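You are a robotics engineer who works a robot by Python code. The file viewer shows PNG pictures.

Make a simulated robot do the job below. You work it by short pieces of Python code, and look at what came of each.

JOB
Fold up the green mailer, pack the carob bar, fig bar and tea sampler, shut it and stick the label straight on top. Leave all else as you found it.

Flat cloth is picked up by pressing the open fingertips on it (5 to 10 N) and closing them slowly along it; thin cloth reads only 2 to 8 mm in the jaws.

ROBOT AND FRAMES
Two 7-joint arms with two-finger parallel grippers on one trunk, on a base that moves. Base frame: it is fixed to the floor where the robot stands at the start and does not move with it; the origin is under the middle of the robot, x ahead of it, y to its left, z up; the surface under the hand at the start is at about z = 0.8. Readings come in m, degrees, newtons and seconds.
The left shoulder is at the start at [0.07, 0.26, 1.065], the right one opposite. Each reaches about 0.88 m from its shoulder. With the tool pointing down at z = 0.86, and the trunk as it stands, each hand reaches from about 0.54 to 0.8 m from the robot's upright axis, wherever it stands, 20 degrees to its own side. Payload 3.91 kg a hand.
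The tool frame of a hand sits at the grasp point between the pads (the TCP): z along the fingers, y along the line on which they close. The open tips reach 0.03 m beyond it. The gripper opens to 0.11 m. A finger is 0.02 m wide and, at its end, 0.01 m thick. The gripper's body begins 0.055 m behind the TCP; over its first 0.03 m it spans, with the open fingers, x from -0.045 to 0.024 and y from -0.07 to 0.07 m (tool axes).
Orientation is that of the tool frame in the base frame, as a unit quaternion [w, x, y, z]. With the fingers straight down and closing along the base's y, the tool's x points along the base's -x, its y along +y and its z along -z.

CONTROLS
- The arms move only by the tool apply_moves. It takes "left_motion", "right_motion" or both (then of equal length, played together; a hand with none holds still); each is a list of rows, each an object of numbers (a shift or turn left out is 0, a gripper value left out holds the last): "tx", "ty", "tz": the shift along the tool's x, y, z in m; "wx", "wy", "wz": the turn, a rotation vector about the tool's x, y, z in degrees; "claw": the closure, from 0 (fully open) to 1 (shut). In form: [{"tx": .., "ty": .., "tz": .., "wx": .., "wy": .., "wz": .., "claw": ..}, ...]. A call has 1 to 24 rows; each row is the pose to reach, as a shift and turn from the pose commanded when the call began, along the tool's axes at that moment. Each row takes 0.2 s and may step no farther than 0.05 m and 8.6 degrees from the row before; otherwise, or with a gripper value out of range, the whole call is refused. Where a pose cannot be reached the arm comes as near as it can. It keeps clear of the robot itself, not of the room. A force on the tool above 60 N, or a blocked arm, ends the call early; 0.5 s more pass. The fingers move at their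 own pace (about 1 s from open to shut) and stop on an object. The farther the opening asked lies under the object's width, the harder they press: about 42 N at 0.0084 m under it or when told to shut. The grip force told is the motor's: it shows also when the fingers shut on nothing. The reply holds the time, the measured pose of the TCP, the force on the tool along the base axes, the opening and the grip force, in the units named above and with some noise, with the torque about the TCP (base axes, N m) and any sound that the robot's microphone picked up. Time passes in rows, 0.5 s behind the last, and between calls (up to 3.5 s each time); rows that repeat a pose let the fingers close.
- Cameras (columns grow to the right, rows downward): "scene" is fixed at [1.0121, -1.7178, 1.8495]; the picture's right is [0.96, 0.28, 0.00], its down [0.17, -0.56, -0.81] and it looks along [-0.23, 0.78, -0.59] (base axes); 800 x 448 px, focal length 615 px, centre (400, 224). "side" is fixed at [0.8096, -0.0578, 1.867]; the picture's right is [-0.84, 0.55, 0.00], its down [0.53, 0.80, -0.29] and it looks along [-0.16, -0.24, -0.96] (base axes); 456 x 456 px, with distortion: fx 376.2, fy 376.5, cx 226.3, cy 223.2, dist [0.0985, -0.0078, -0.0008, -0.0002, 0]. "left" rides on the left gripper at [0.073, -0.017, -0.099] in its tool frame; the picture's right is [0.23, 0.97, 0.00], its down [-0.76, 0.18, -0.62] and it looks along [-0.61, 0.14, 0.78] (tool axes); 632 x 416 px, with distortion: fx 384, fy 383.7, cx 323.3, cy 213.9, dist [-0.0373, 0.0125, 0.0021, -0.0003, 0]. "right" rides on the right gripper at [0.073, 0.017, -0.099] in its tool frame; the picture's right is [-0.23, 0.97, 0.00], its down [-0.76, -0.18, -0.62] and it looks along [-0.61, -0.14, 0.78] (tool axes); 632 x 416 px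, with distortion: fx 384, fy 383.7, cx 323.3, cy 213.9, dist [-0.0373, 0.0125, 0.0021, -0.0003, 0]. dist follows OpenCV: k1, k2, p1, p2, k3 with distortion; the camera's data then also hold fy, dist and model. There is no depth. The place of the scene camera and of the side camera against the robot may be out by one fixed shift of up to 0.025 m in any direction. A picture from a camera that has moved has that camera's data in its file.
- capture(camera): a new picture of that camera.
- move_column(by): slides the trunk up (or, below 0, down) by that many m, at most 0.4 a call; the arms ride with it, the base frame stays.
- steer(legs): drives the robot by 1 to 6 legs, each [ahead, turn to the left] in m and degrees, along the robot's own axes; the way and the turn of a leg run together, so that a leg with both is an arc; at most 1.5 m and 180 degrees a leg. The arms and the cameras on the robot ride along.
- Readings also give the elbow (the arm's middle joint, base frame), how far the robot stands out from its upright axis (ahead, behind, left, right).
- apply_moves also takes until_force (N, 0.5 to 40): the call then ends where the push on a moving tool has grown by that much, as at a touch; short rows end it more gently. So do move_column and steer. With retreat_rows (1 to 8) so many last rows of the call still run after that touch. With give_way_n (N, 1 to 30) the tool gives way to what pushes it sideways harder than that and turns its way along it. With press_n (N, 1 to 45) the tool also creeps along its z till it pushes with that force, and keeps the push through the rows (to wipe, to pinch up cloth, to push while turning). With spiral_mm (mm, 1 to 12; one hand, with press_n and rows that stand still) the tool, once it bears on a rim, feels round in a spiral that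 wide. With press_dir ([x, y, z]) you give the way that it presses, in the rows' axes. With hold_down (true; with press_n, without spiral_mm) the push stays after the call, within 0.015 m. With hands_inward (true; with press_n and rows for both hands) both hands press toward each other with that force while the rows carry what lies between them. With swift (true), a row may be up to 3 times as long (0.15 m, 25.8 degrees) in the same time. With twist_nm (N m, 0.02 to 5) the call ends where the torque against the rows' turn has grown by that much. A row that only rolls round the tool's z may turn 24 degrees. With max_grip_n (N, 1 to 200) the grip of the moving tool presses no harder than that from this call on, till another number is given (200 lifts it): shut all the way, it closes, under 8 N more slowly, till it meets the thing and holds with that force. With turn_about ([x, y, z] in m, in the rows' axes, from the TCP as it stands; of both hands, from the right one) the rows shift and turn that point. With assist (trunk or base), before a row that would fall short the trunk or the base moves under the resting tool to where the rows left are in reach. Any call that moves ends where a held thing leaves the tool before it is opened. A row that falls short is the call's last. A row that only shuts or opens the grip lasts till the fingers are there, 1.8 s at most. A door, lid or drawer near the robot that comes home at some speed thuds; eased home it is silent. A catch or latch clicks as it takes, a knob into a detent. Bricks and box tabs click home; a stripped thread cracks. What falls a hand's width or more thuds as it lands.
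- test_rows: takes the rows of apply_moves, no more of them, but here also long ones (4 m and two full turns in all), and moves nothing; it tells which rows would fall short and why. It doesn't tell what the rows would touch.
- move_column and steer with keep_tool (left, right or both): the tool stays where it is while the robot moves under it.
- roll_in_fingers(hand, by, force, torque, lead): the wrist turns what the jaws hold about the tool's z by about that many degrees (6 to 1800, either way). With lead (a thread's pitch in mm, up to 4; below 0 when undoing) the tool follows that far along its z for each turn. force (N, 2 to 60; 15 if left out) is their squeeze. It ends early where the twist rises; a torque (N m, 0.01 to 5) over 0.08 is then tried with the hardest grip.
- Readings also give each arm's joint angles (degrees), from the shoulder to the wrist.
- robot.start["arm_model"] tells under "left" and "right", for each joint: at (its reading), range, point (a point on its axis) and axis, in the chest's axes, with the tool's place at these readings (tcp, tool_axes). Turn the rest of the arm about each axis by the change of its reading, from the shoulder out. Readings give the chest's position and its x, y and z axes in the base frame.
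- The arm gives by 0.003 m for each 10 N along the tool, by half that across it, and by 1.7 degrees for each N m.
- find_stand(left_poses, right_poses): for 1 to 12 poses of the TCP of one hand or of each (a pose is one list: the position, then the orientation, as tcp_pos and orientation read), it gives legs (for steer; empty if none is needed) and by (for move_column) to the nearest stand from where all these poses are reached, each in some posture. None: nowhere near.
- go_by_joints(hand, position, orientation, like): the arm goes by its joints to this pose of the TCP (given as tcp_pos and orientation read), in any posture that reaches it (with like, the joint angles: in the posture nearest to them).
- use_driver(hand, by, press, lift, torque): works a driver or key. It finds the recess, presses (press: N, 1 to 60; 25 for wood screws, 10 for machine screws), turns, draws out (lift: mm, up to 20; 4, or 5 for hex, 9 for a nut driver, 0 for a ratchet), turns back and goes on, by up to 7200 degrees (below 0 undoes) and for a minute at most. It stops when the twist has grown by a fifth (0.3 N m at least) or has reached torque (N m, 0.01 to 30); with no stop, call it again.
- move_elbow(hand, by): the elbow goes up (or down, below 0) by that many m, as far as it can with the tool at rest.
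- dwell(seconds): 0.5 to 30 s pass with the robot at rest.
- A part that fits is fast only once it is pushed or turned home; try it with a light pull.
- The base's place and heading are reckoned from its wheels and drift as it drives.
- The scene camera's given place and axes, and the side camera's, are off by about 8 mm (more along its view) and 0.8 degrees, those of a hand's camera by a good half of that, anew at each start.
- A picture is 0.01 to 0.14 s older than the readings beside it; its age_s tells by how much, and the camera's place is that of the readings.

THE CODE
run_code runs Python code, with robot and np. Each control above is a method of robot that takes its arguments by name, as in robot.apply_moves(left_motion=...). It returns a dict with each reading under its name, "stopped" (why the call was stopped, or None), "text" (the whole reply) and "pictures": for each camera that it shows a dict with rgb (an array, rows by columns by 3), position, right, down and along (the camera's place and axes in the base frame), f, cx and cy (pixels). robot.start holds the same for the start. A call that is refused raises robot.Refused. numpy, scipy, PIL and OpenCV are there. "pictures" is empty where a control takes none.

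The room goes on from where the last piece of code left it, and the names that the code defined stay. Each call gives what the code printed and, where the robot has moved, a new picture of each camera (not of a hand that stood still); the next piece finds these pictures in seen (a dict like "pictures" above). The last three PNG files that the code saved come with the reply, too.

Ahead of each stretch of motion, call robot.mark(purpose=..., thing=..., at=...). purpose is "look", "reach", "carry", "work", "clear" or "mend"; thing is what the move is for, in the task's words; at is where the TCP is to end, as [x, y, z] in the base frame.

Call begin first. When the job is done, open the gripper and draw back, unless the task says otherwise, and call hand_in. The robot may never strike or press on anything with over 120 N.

Request:
begin()

```text
The code runs in /workdir/runs/start0.
clock: 0.0
left_tcp_pos: [0.3823, -0.0619, 0.9717]
left_orientation: [0.0, -0.001, 1.0, 0.0]
left_contact_force: [-0.1, -0.2, 0.0]
left_torque: [-0.01, -0.04, 0.03]
left_opening: 0.11
left_finger_force: 0.1
left_joint angles: [127.4, -7.4, -98.3, 103.9, -66.9, 32.6, -154.6]
left_elbow: [0.3661, 0.1815, 1.2883]
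right_tcp_pos: [0.3679, -0.4998, 1.0481]
right_orientation: [0.0, 0.0, 1.0, 0.0]
right_contact_force: [-0.3, 0.2, 0.6]
right_torque: [-0.02, -0.01, -0.01]
right_opening: 0.1098
right_finger_force: 0.0
right_joint angles: [-3.5, 134.1, 9.1, 113.4, -72.4, 41.2, 125.1]
right_elbow: [0.1169, -0.5271, 1.3279]
trunk travel left (down, up): [-0.575, 0.365]
robot x, y, heading: [0.0023, 0.0004, 0.3]
stands out: [0.445, 0.284, 0.324, 0.611]
chest position: [0.0003, -0.0002, 1.0642]
chest axes: [[1.0, 0.0, -0.0001], [0.0, 1.0, 0.0003], [0.0001, -0.0003, 1.0]]
at 0 s; pictures: scene, right, left, side
```

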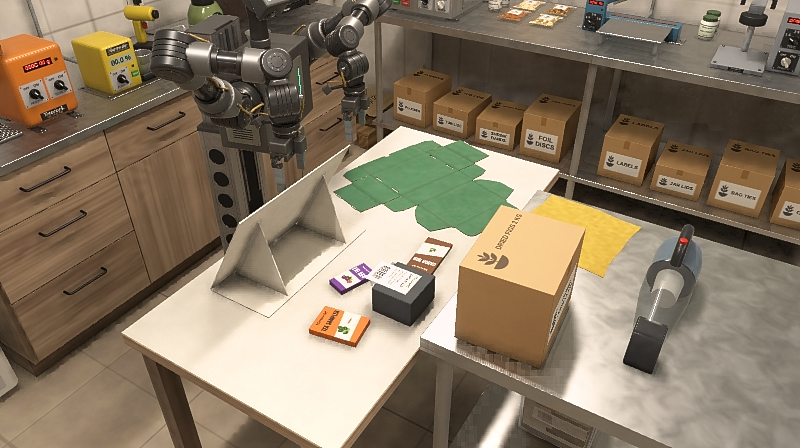

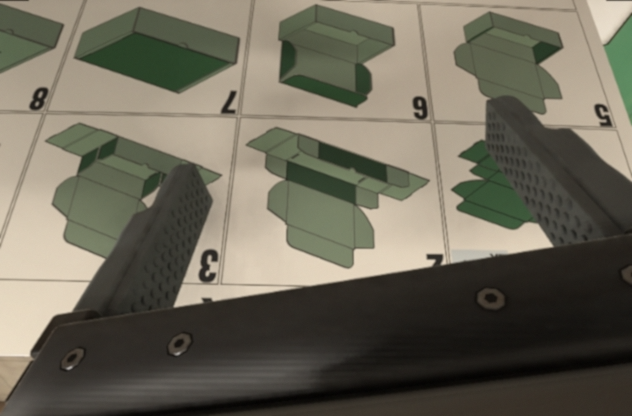

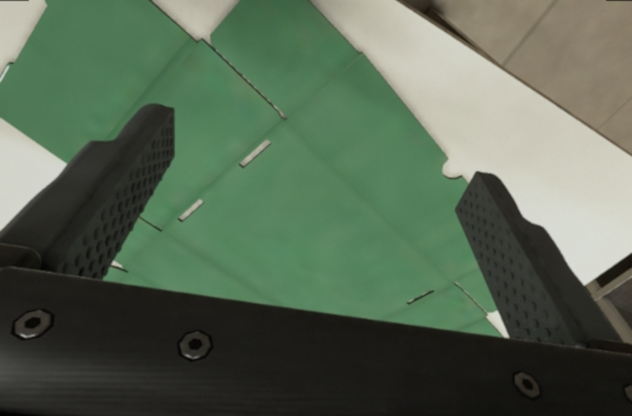

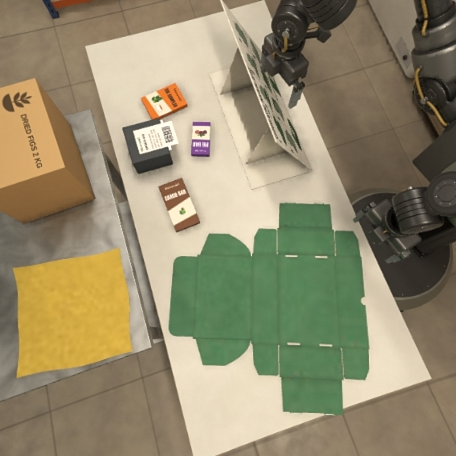

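```python
import numpy as np, cv2, os
from PIL import Image
S=robot.start
print(S.keys())
for k,v in S['pictures'].items():
    print(k,{a:(b if a!='rgb' else b.shape) for a,b in v.items()})
print(S['arm_model'])
def save(name,rgb,box=None,sc=1):
    im=Image.fromarray(np.asarray(rgb).astype(np.uint8))
    if box: im=im.crop(box)
    if sc!=1: im=im.resize((int(im.width*sc),int(im.height*sc)),Image.LANCZOS)
    im.save(name)
P=S['pictures']
save('a.png',P['side']['rgb'],(130,170,410,450),4)
save('b.png',P['scene']['rgb'],(190,110,590,370),3)
save('c.png',P['right']['rgb'][::-1,::-1],None,2)
```

```text
dict_keys(['stopped', 'text', 'clock', 'left_tcp_pos', 'left_orientation', 'left_contact_force', 'left_torque', 'left_opening', 'left_finger_force', 'left_joint angles', 'left_elbow', 'right_tcp_pos', 'right_orientation', 'right_contact_force', 'right_torque', 'right_opening', 'right_finger_force', 'right_joint angles', 'right_elbow', 'trunk travel left (down, up)', 'robot x, y, heading', 'stands out', 'chest position', 'chest axes', 'pictures', 'arm_model'])
scene {'position': array([ 1.0121, -1.7178,  1.8495]), 'right': array([0.9592, 0.2827, 0.    ]), 'down': array([ 0.1654, -0.5613, -0.8109]), 'along': array([-0.2293,  0.7778, -0.5852]), 'f': 615.4, 'cx': 400.0, 'cy': 224.0, 'age_s': 0.057, 'rgb': (448, 800, 3)}
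right {'position': array([ 0.2945, -0.4834,  1.1459]), 'right': array([ 2.271e-01,  9.739e-01, -1.000e-04]), 'down': array([ 0.7628, -0.1778,  0.6217]), 'along': array([ 0.6054, -0.1412, -0.7833]), 'f': 384.0, 'cx': 323.3, 'cy': 213.9, 'fy': 383.7, 'dist': array([-0.0373,  0.0125,  0.0021, -0.0003,  0.    ]), 'model': 'radial', 'age_s': 0.044, 'rgb': (416, 632, 3)}
left {'position': array([ 0.3096, -0.0798,  1.0699]), 'right': array([-2.262e-01,  9.741e-01,  1.000e-04]), 'down': array([0.7615, 0.1768, 0.6236]), 'along': array([ 0.6075,  0.1412, -0.7818]), 'f': 384.0, 'cx': 323.3, 'cy': 213.9, 'fy': 383.7, 'dist': array([-0.0373,  0.0125,  0.0021, -0.0003,  0.    ]), 'model': 'radial', 'age_s': 0.014, 'rgb': (416, 632, 3)}
side {'position': array([ 0.8096, -0.0578,  1.867 ]), 'right': array([-0.8351,  0.55  ,  0.    ]), 'down': array([ 0.5272,  0.8004, -0.2855]), 'along': array([-0.157 , -0.2384, -0.9584]), 'f': 376.2, 'cx': 226.3, 'cy': 223.2, 'fy': 376.5, 'dist': array([ 0.0985, -0.0078, -0.0008, -0.0002,  0.    ]), 'model': 'radial', 'age_s': 0.077, 'rgb': (456, 456, 3)}
{'left': {'at': [127.35, -7.39, -98.26, 103.93, -66.94, 32.56, -154.63], 'range': [[-66.0, 170.0], [-23.0, 147.0], [-147.0, 147.0], [2.0, 144.0], [-84.0, 84.0], [-115.0, 115.0], [-172.0, 172.0]], 'point': [[0.0699, 0.1881, 0.0], [0.0699, 0.2604, 0.0], [0.1593, 0.2458, 0.0683], [0.3677, 0.1813, 0.2218], [0.3441, -0.0437, 0.1618], [0.3818, -0.0616, 0.0964], [0.3818, -0.0616, 0.0414]], 'axis': [[0.0, -1.0, 0.0003], [-0.6068, 0.0002, 0.7948], [-0.7882, 0.1286, -0.6018], [0.6152, 0.1423, -0.7754], [-0.7617, 0.361, -0.5381], [0.4281, 0.9037, 0.0003], [0.0, -0.0004, 1.0]], 'slides': [False, False, False, False, False, False, False], 'tcp': [0.3818, -0.0615, -0.0936], 'tool_axes': [[-1.0, -0.0003, 0.0], [-0.0003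, 1.0, 0.0004], [0.0, 0.0004, -1.0]]}, 'right': {'at': [-3.53, 134.07, 9.12, 113.37, -72.41, 41.16, 125.14], 'range': [[-66.0, 170.0], [-23.0, 147.0], [-147.0, 147.0], [2.0, 144.0], [-84.0, 84.0], [-115.0, 115.0], [-172.0, 172.0]], 'point': [[0.0699, -0.1875, 0.0001], [0.0699, -0.2599, 0.0001], [0.0747, -0.3414, 0.079], [0.1168, -0.5283, 0.2646], [0.3377, -0.4577, 0.2323], [0.3672, -0.4995, 0.174], [0.3672, -0.4995, 0.119]], 'axis': [[0.0, -1.0, 0.0003], [-0.9981, 0.0, 0.0615], [0.0428, -0.7183, 0.6945], [-0.1145, 0.687, 0.7176], [0.4329, -0.6156, 0.6585], [0.8177, 0.5757, 0.0006], [0.0007, 0.0, -1.0]], 'slides': [False, False, False, False, False, False, False], 'tcp': [0.3673, -0.4995, -0.016], 'tool_axes': [[-1.0, -0.0001, -0.0007], [-0.0001, 1.0, 0.0], [0.0007, 0.0, -1.0]]}}
at 0 s; pictures: a.png, b.png, c.png
```

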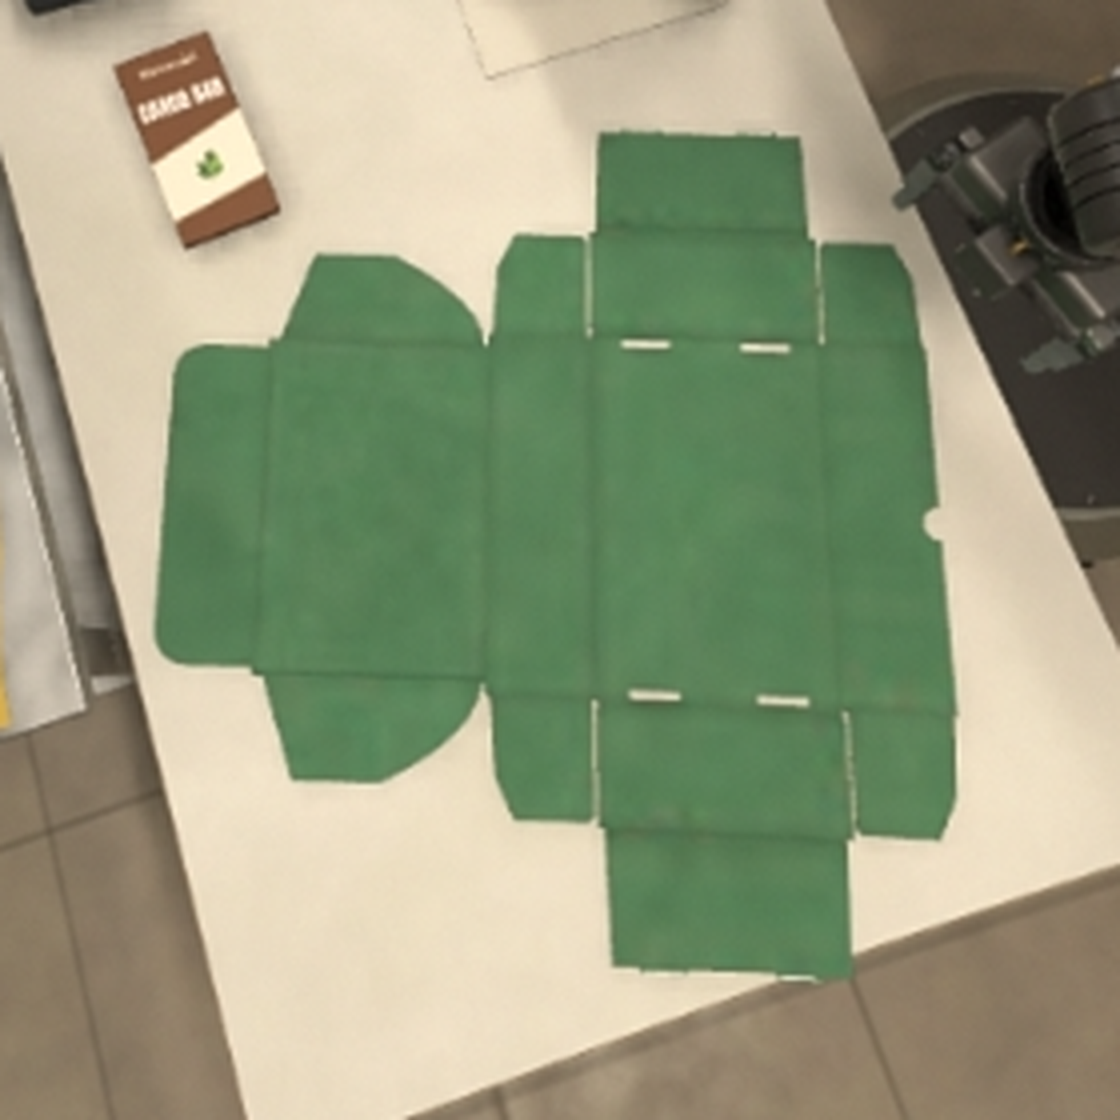

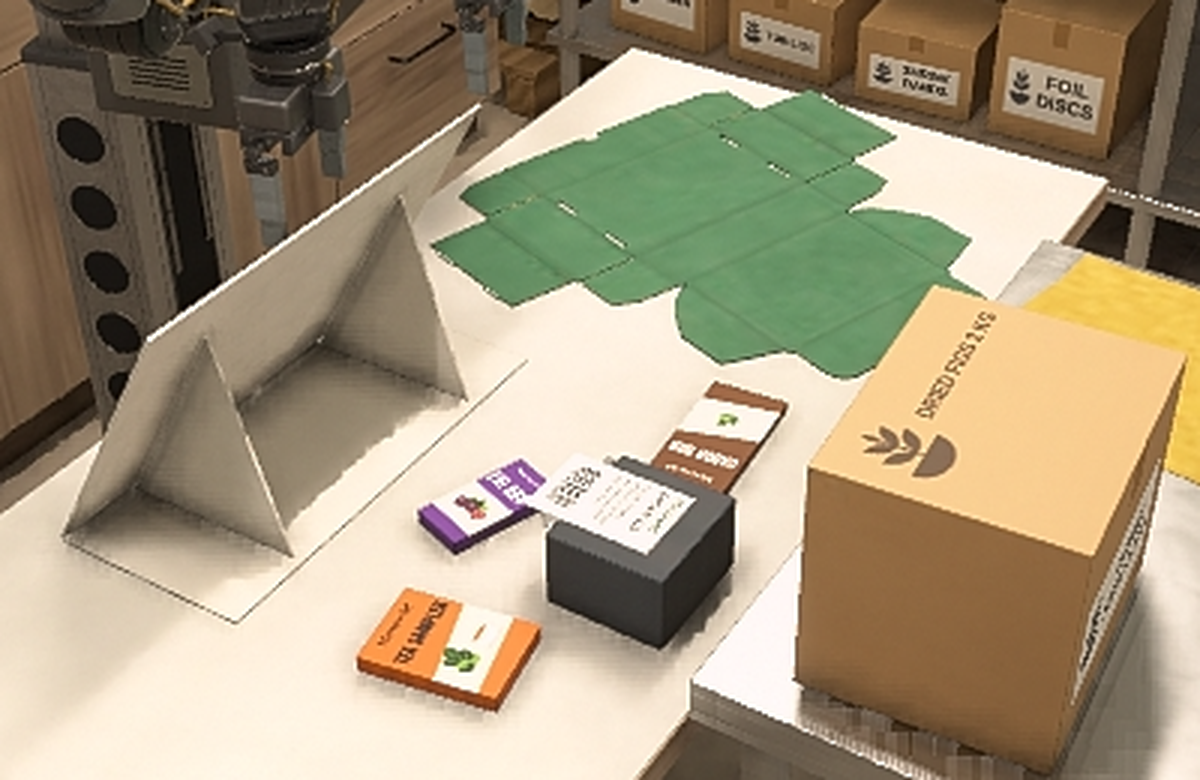

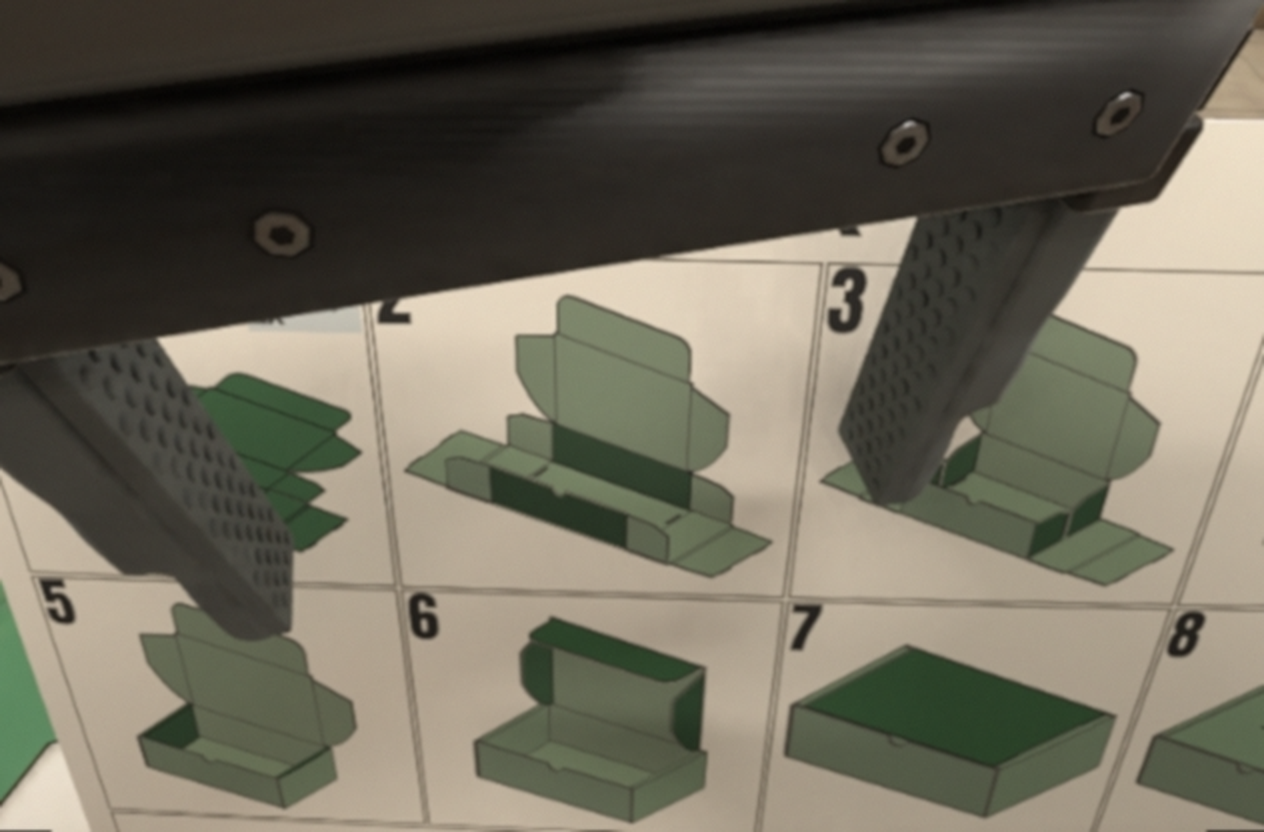

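```python
from scipy.spatial.transform import Rotation as Rot, Slerp
np.set_printoptions(precision=4,suppress=True,linewidth=150)
def camK(c):
    K=np.array([[c['f'],0,c['cx']],[0,c.get('fy',c['f']),c['cy']],[0,0,1.]])
    d=np.array(c.get('dist',np.zeros(5)),float)
    R=np.array([c['right'],c['down'],c['along']],float)
    return K,d,R,np.array(c['position'],float)
def proj(c,P):
    K,d,R,t=camK(c)
    P=np.asarray(P,float).reshape(-1,3)
    q=(P-t)@R.T
    x=q[:,0]/q[:,2];y=q[:,1]/q[:,2]
    r2=x*x+y*y
    k=1+d[0]*r2+d[1]*r2*r2+d[4]*r2**3
    xd=x*k+2*d[2]*x*y+d[3]*(r2+2*x*x); yd=y*k+d[2]*(r2+2*y*y)+2*d[3]*x*y
    return np.c_[K[0,0]*xd+K[0,2],K[1,1]*yd+K[1,2]]
def ray(c,uv):
    K,d,R,t=camK(c)
    uv=np.asarray(uv,float).reshape(-1,1,2)
    n=cv2.undistortPoints(uv,K,d).reshape(-1,2)
    v=np.c_[n,np.ones(len(n))]@R
    return t,v/np.linalg.norm(v,axis=1)[:,None]
def onz(c,uv,z):
    t,v=ray(c,uv)
    return t+v*((z-t[2])/v[:,2])[:,None]
def tri(obs):
    A=np.zeros((3,3));b=np.zeros(3)
    for c,uv in obs:
        t,v=ray(c,uv);v=v[0]
        M=np.eye(3)-np.outer(v,v);A+=M;b+=M@t
    p=np.linalg.solve(A,b)
    return p,[np.linalg.norm(proj(c,p)[0]-np.array(uv)) for c,uv in obs]
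def topview(c,xr,yr,z,res=0.001,grid=0.05):
    # image: up = +x, left = +y
    xs=np.arange(xr[1],xr[0],-res);ys=np.arange(yr[1],yr[0],-res)
    X,Y=np.meshgrid(xs,ys,indexing='ij')
    uv=proj(c,np.c_[X.ravel(),Y.ravel(),np.full(X.size,z)]).reshape(*X.shape,2).astype(np.float32)
    im=cv2.remap(np.ascontiguousarray(c['rgb']),uv[...,0],uv[...,1],cv2.INTER_CUBIC)
    if grid:
        for x in np.arange(np.ceil(xr[0]/grid)*grid,xr[1],grid):
            r=int(round((xr[1]-x)/res)); cv2.putText(im,'%.2f'%x,(0,r),0,0.4,(255,0,0),1)
            for y in np.arange(np.ceil(yr[0]/grid)*grid,yr[1],grid):
                cc=int(round((yr[1]-y)/res)); cv2.drawMarker(im,(cc,r),(255,0,0),cv2.MARKER_CROSS,5,1)
        for y in np.arange(np.ceil(yr[0]/grid)*grid,yr[1],grid):
            cc=int(round((yr[1]-y)/res)); cv2.putText(im,'%.2f'%y,(cc-15,10),0,0.35,(255,0,0),1)
    return im
save('a.png',topview(P['side'],(0.2,1.1),(-1.05,0.35),0.8,0.001))
save('b.png',topview(P['scene'],(0.2,1.1),(-1.05,0.35),0.8,0.001))
save('c.png',topview(P['left'],(0.25,0.85),(-0.35,0.35),0.8,0.0006))
```

```text
at 0 s; pictures: a.png, b.png, c.png
```

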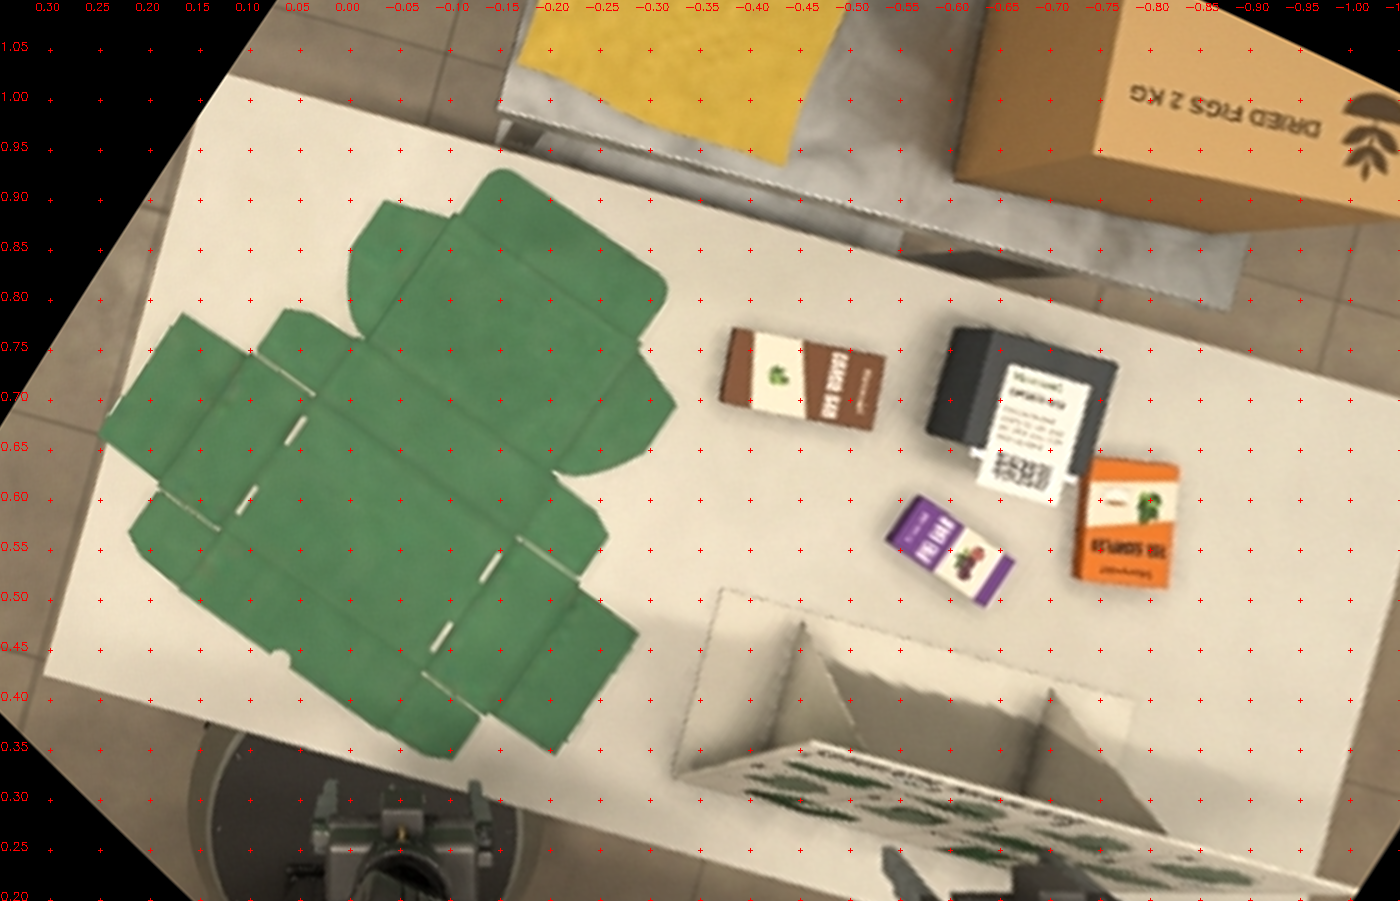

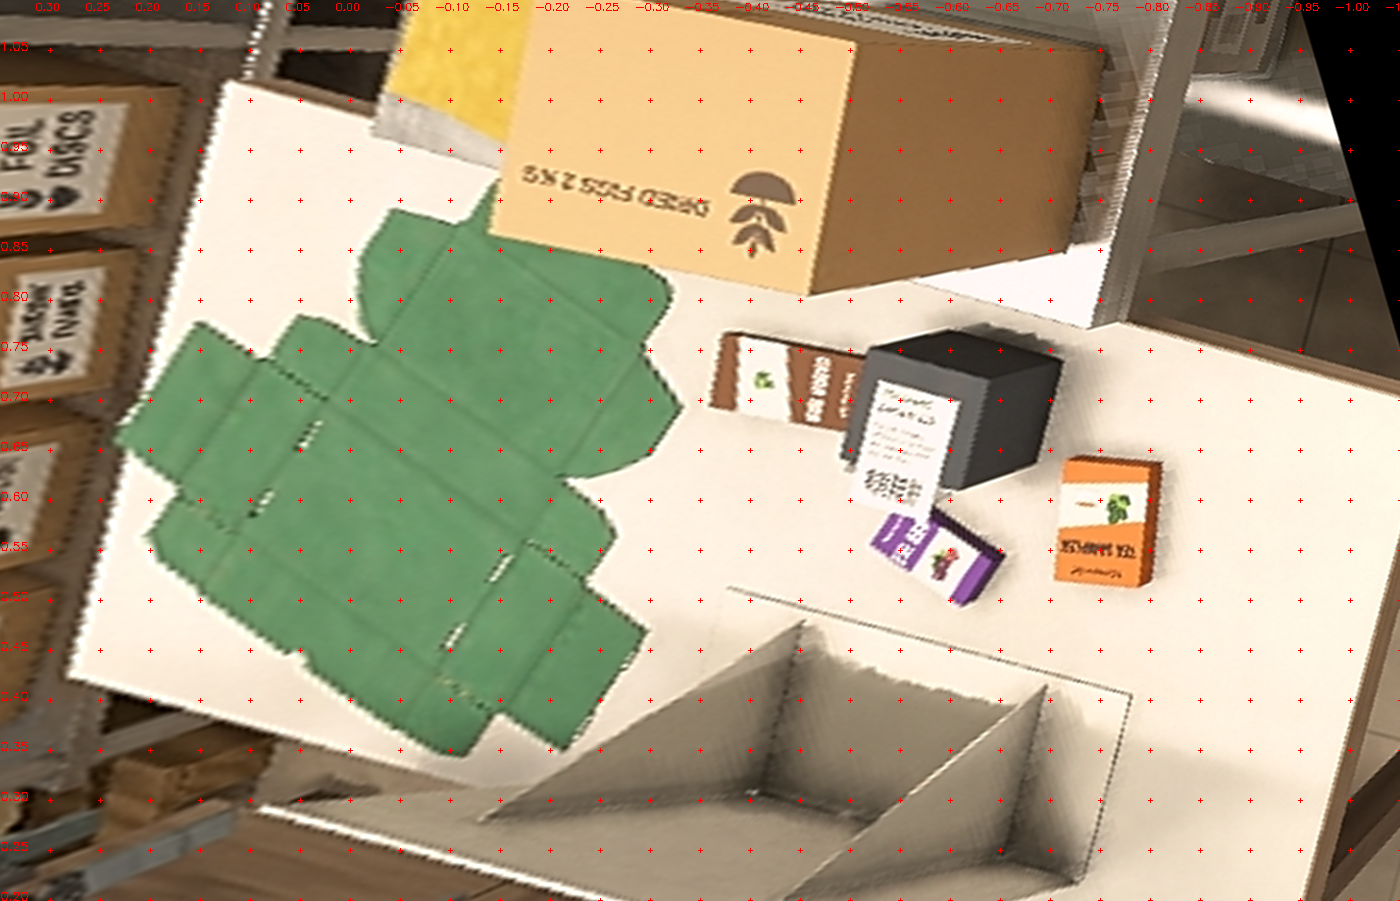

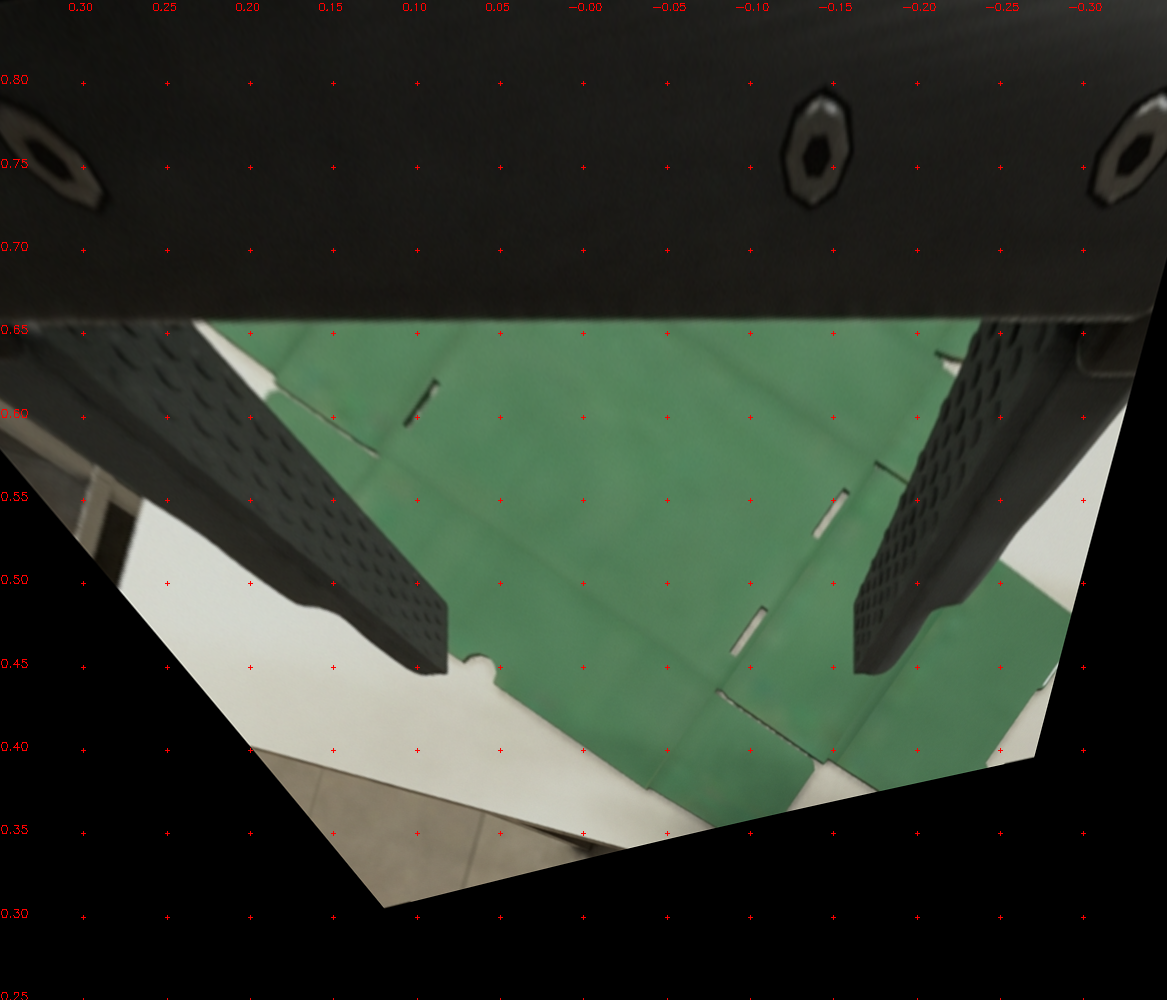

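```python
def cap(name,n=1):
    acc=None
    for i in range(n):
        r=robot.capture(camera=name)
        c=r['pictures'][name]
        acc=c['rgb'].astype(float) if acc is None else acc+c['rgb']
    c=dict(c);c['rgb']=np.clip(acc/n,0,255).astype(np.uint8)
    return c
side0=cap('side',6);scene0=cap('scene',6);left0=cap('left',4);right0=cap('right',4)
def planeview(c,O,ex,ey,xr,yr,res=0.0005,grid=0.05,lab=True):
    # up=+ex, left=+ey
    xs=np.arange(xr[1],xr[0],-res);ys=np.arange(yr[1],yr[0],-res)
    X,Y=np.meshgrid(xs,ys,indexing='ij')
    Pw=np.asarray(O)+X.reshape(-1,1)*np.asarray(ex)+Y.reshape(-1,1)*np.asarray(ey)
    uv=proj(c,Pw).reshape(*X.shape,2).astype(np.float32)
    im=cv2.remap(np.ascontiguousarray(c['rgb']),uv[...,0],uv[...,1],cv2.INTER_CUBIC)
    if grid:
        for x in np.arange(np.ceil(xr[0]/grid)*grid,xr[1],grid):
            r=int(round((xr[1]-x)/res)); cv2.putText(im,'%.2f'%x,(0,r),0,0.4,(255,0,0),1)
            for y in np.arange(np.ceil(yr[0]/grid)*grid,yr[1],grid):
                cc=int(round((yr[1]-y)/res)); cv2.drawMarker(im,(cc,r),(255,0,0),cv2.MARKER_CROSS,5,1)
        for y in np.arange(np.ceil(yr[0]/grid)*grid,yr[1],grid):
            cc=int(round((yr[1]-y)/res)); cv2.putText(im,'%.2f'%y,(cc-15,10),0,0.35,(255,0,0),1)
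    return im
th=np.radians(-34.3)
eu=np.array([np.cos(th),np.sin(th),0]);ev=np.array([-np.sin(th),np.cos(th),0])
O=np.array([0.574,-0.025,0.8])
save('a.png',planeview(side0,O,eu,ev,(-0.2,0.42),(-0.32,0.32),0.0005))
save('b.png',planeview(left0,O,eu,ev,(-0.2,0.2),(-0.32,0.32),0.0005))
save('c.png',planeview(scene0,O,eu,ev,(-0.2,0.42),(-0.32,0.32),0.0005))
```

```text
at 0 s; pictures: a.png, b.png, c.png
```

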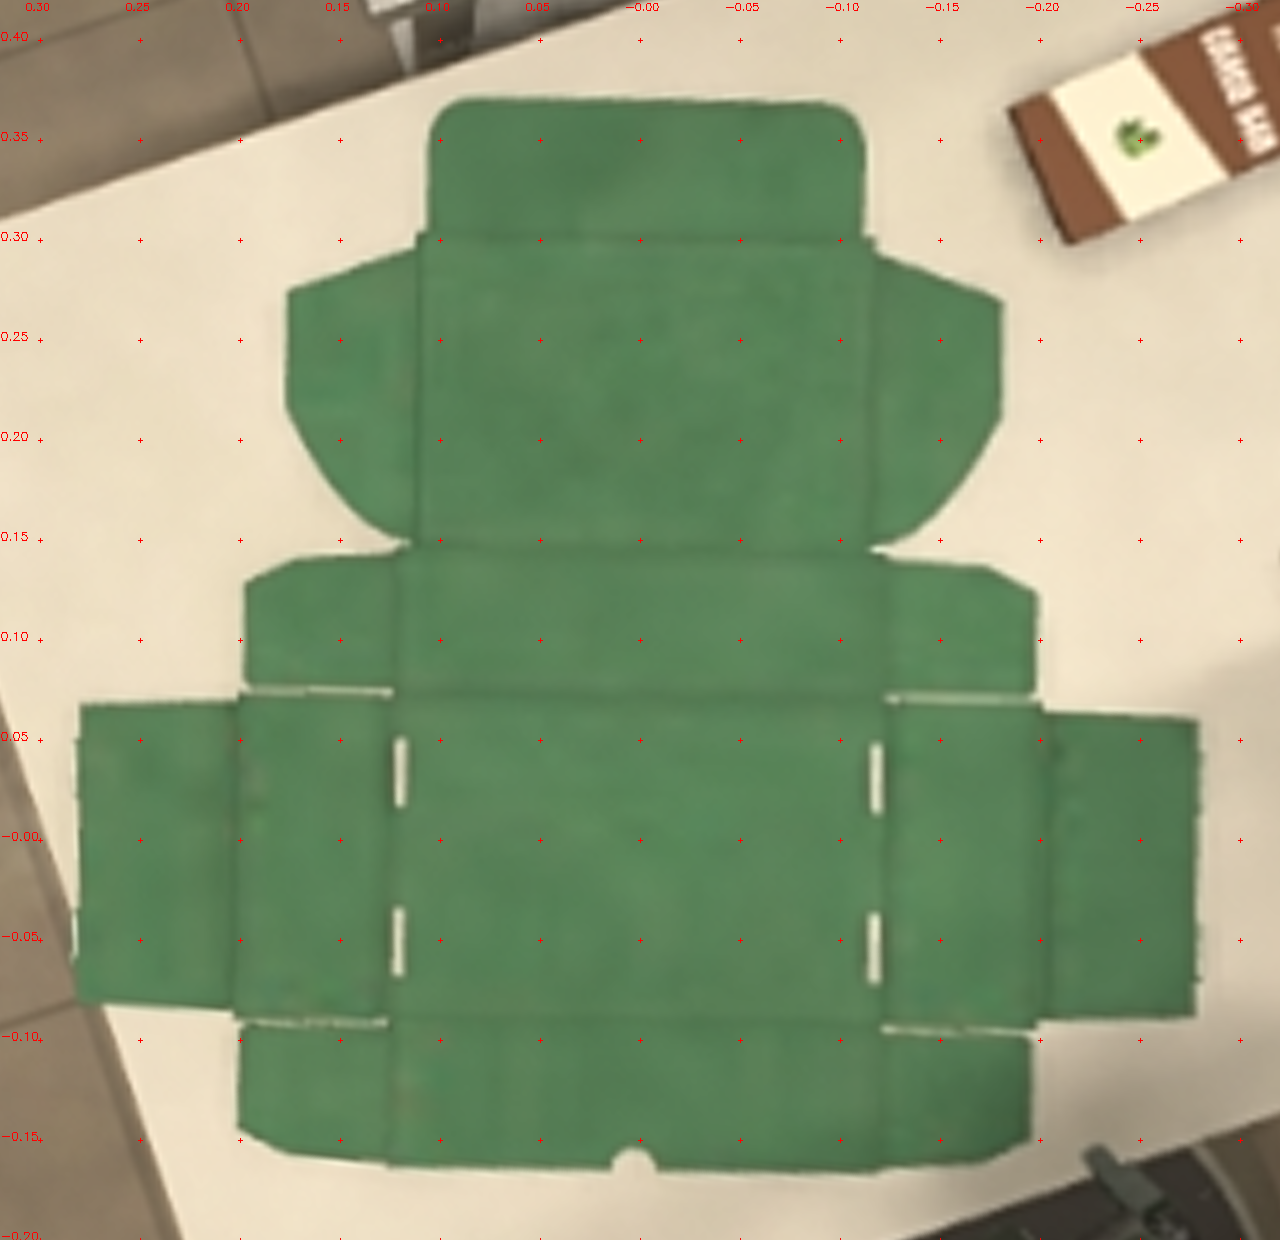

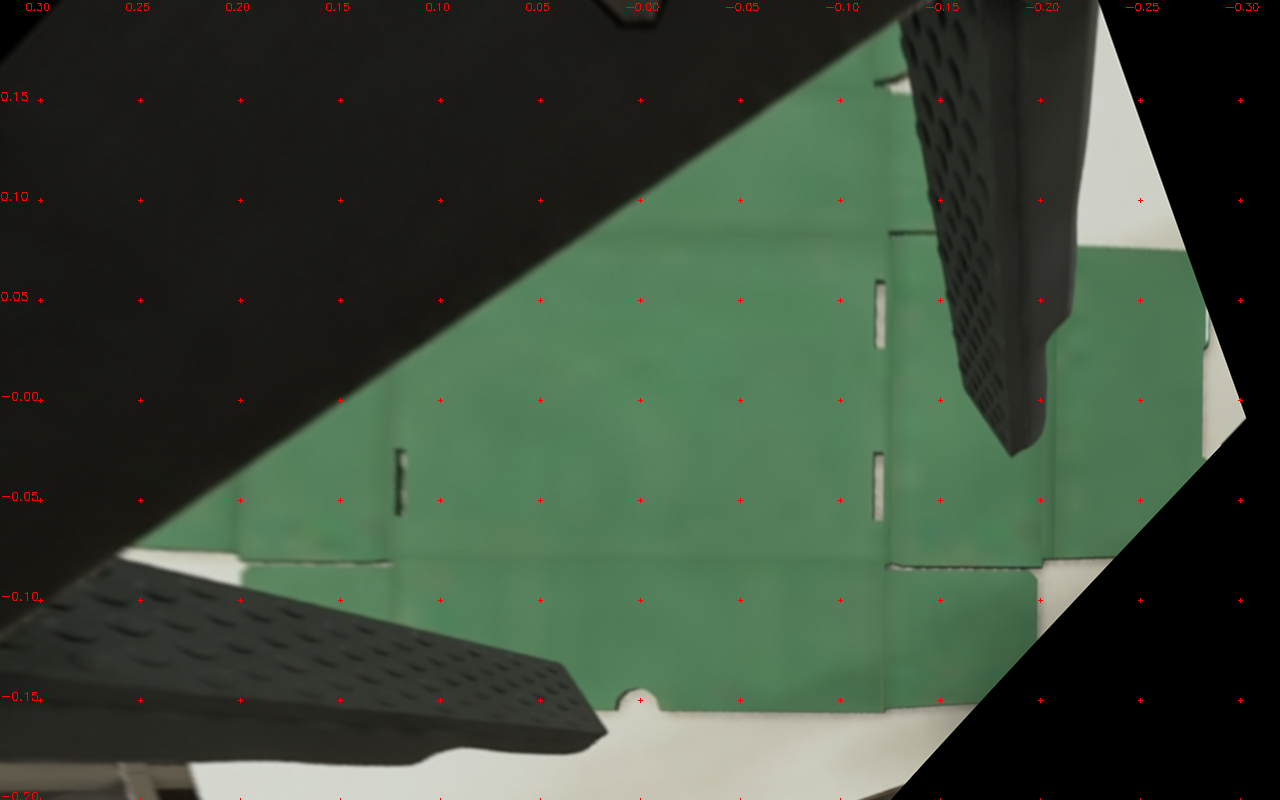

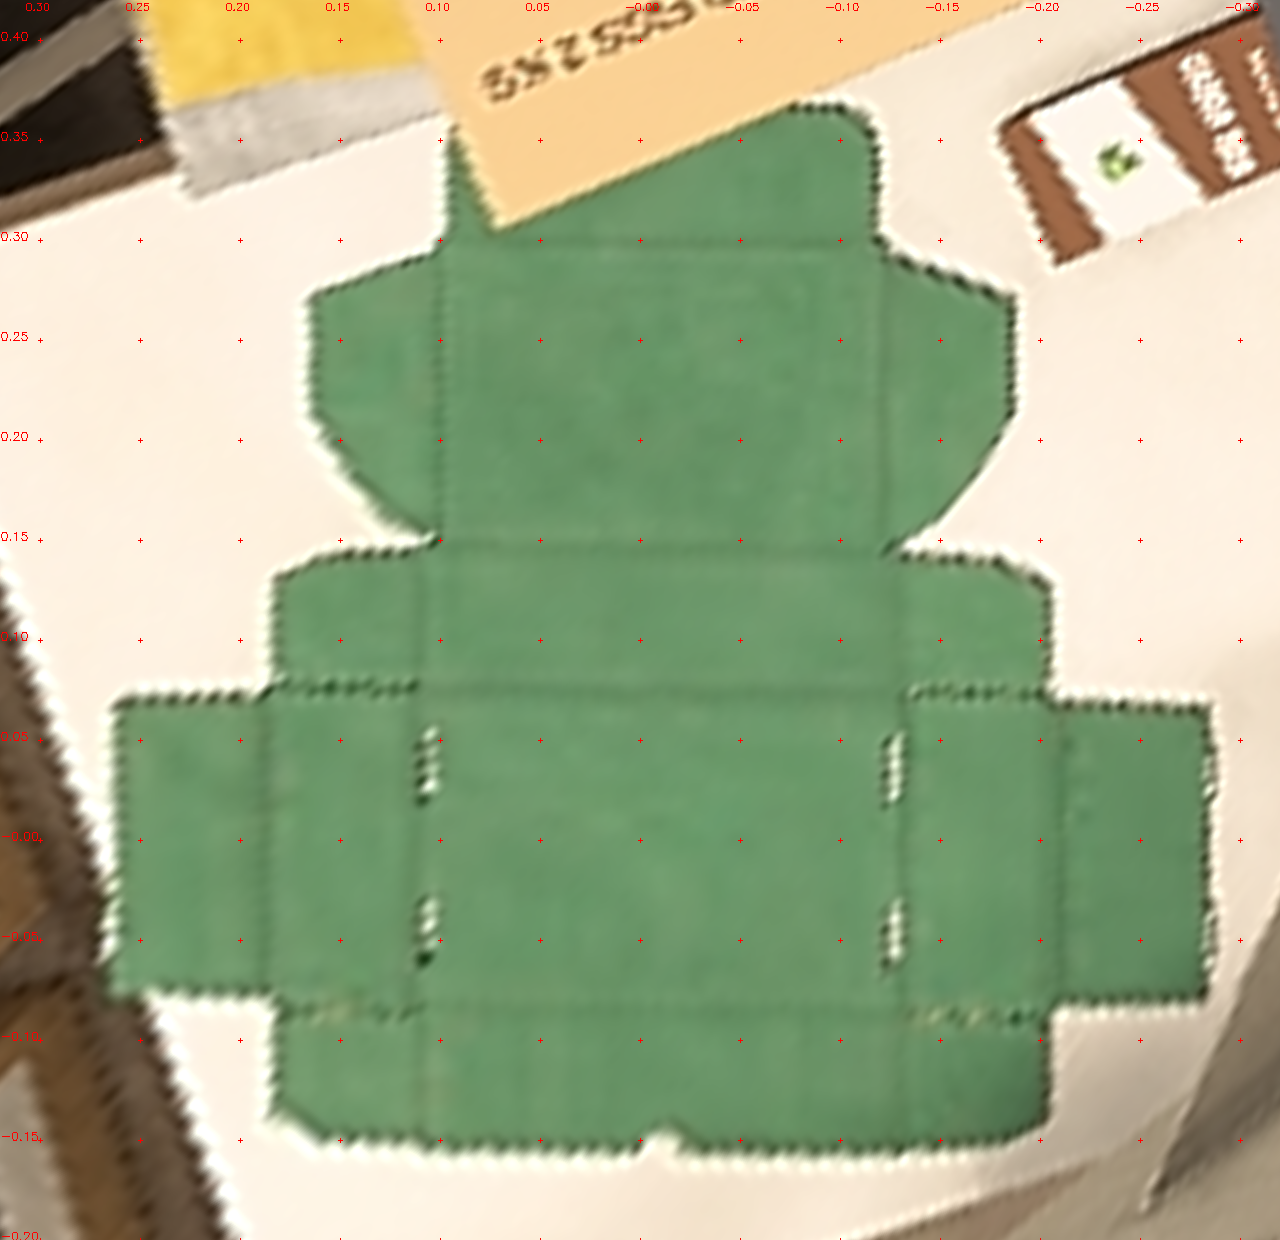

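```python
import time
AM=S['arm_model']
def rotm(a,t):
    a=np.asarray(a,float);a=a/np.linalg.norm(a)
    K=np.array([[0,-a[2],a[1]],[a[2],0,-a[0]],[-a[1],a[0],0]])
    return np.eye(3)+np.sin(t)*K+(1-np.cos(t))*K@K
_M={h:dict(q0=np.array(AM[h]['at']),pt=np.array(AM[h]['point']),ax=np.array(AM[h]['axis']),tcp=np.array(AM[h]['tcp']),R=np.array(AM[h]['tool_axes']).T,rg=np.array(AM[h]['range'])) for h in AM}
def fk(h,q):
    m=_M[h];R=np.eye(3);t=np.zeros(3);pts=[];axs=[]
    for i in range(7):
        p=m['pt'][i];a=m['ax'][i]
        pts.append(R@p+t);axs.append(R@a)
        Ri=rotm(a,np.radians(q[i]-m['q0'][i]))
        t=R@(p-Ri@p)+t;R=R@Ri
    return R@m['tcp']+t,R@m['R'],np.array(pts),np.array(axs)
for h in AM:
    for q in ([0,0,0,0,0,0,0],[0,0,0,90,0,0,0],[20,20,0,70,0,-60,0]):
        p,R,pts,axs=fk(h,q);print(h,q,p,'x',R[:,0],'y',R[:,1],'z',R[:,2])
    print(fk(h,[0]*7)[2],fk(h,[0]*7)[3])
save('a.png',side0['rgb'],(230,0,456,290),4)
save('b.png',scene0['rgb'],(130,0,420,210),4)
save('c.png',topview(scene0,(-1.0,1.2),(-1.2,1.4),0.0,0.002,0.2))
```

```text
left [0, 0, 0, 0, 0, 0, 0] [ 0.0701  0.2601 -0.878 ] x [-1.      0.0002 -0.0001] y [ 0.0002  1.     -0.0005] z [ 0.0001 -0.0005 -1.    ]
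left [0, 0, 0, 90, 0, 0, 0] [ 0.6006  0.2603 -0.4093] x [ 0.0001 -0.0004 -1.    ] y [ 0.0001  1.     -0.0004] z [ 1.     -0.0001  0.0001]
left [20, 20, 0, 70, 0, -60, 0] [ 0.6187  0.4998 -0.5008] x [-0.8695  0.0593 -0.4903] y [-0.1169  0.9399  0.321 ] z [ 0.4798  0.3364 -0.8103]
[[ 0.0699  0.1881  0.    ]
 [ 0.0699  0.2604 -0.    ]
 [ 0.07    0.2603 -0.1135]
 [ 0.101   0.2602 -0.3784]
 [ 0.0701  0.2601 -0.6104]
 [ 0.0701  0.2601 -0.688 ]
 [ 0.0701  0.2601 -0.743 ]] [[ 0.     -1.      0.0003]
 [ 1.     -0.      0.0002]
 [-0.0002  0.0005  1.    ]
 [-0.0001 -1.      0.0005]
 [ 1.     -0.0001  0.0001]
 [-0.0001 -1.      0.0004]
 [-0.0001  0.0005  1.    ]]
right [0, 0, 0, 0, 0, 0, 0] [ 0.0699 -0.2603 -0.878 ] x [-1.     -0.0002 -0.    ] y [-0.0002  1.     -0.0004] z [ 0.     -0.0004 -1.    ]
right [0, 0, 0, 90, 0, 0, 0] [ 0.6005 -0.2601 -0.4093] x [ 0.     -0.0004 -1.    ] y [-0.      1.     -0.0004] z [1. 0. 0.]
right [20, 20, 0, 70, 0, -60, 0] [ 0.6187 -0.4998 -0.5007] x [-0.8696 -0.0596 -0.4902] y [ 0.117   0.9396 -0.3218] z [ 0.4797 -0.3372 -0.8101]
[[ 0.0699 -0.1875  0.0001]
 [ 0.0699 -0.2599  0.0001]
 [ 0.0698 -0.26   -0.1134]
 [ 0.1009 -0.2601 -0.3784]
 [ 0.07   -0.2602 -0.6105]
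 [ 0.0698 -0.2602 -0.688 ]
 [ 0.0699 -0.2602 -0.743 ]] [[ 0.     -1.      0.0003]
 [-1.     -0.     -0.0001]
 [ 0.0001 -0.0003 -1.0001]
 [ 0.0001 -1.      0.0003]
 [-1.     -0.0002  0.    ]
 [ 0.0002 -1.      0.0004]
 [ 0.     -0.0004 -1.    ]]
at 0 s; pictures: a.png, b.png, c.png
```

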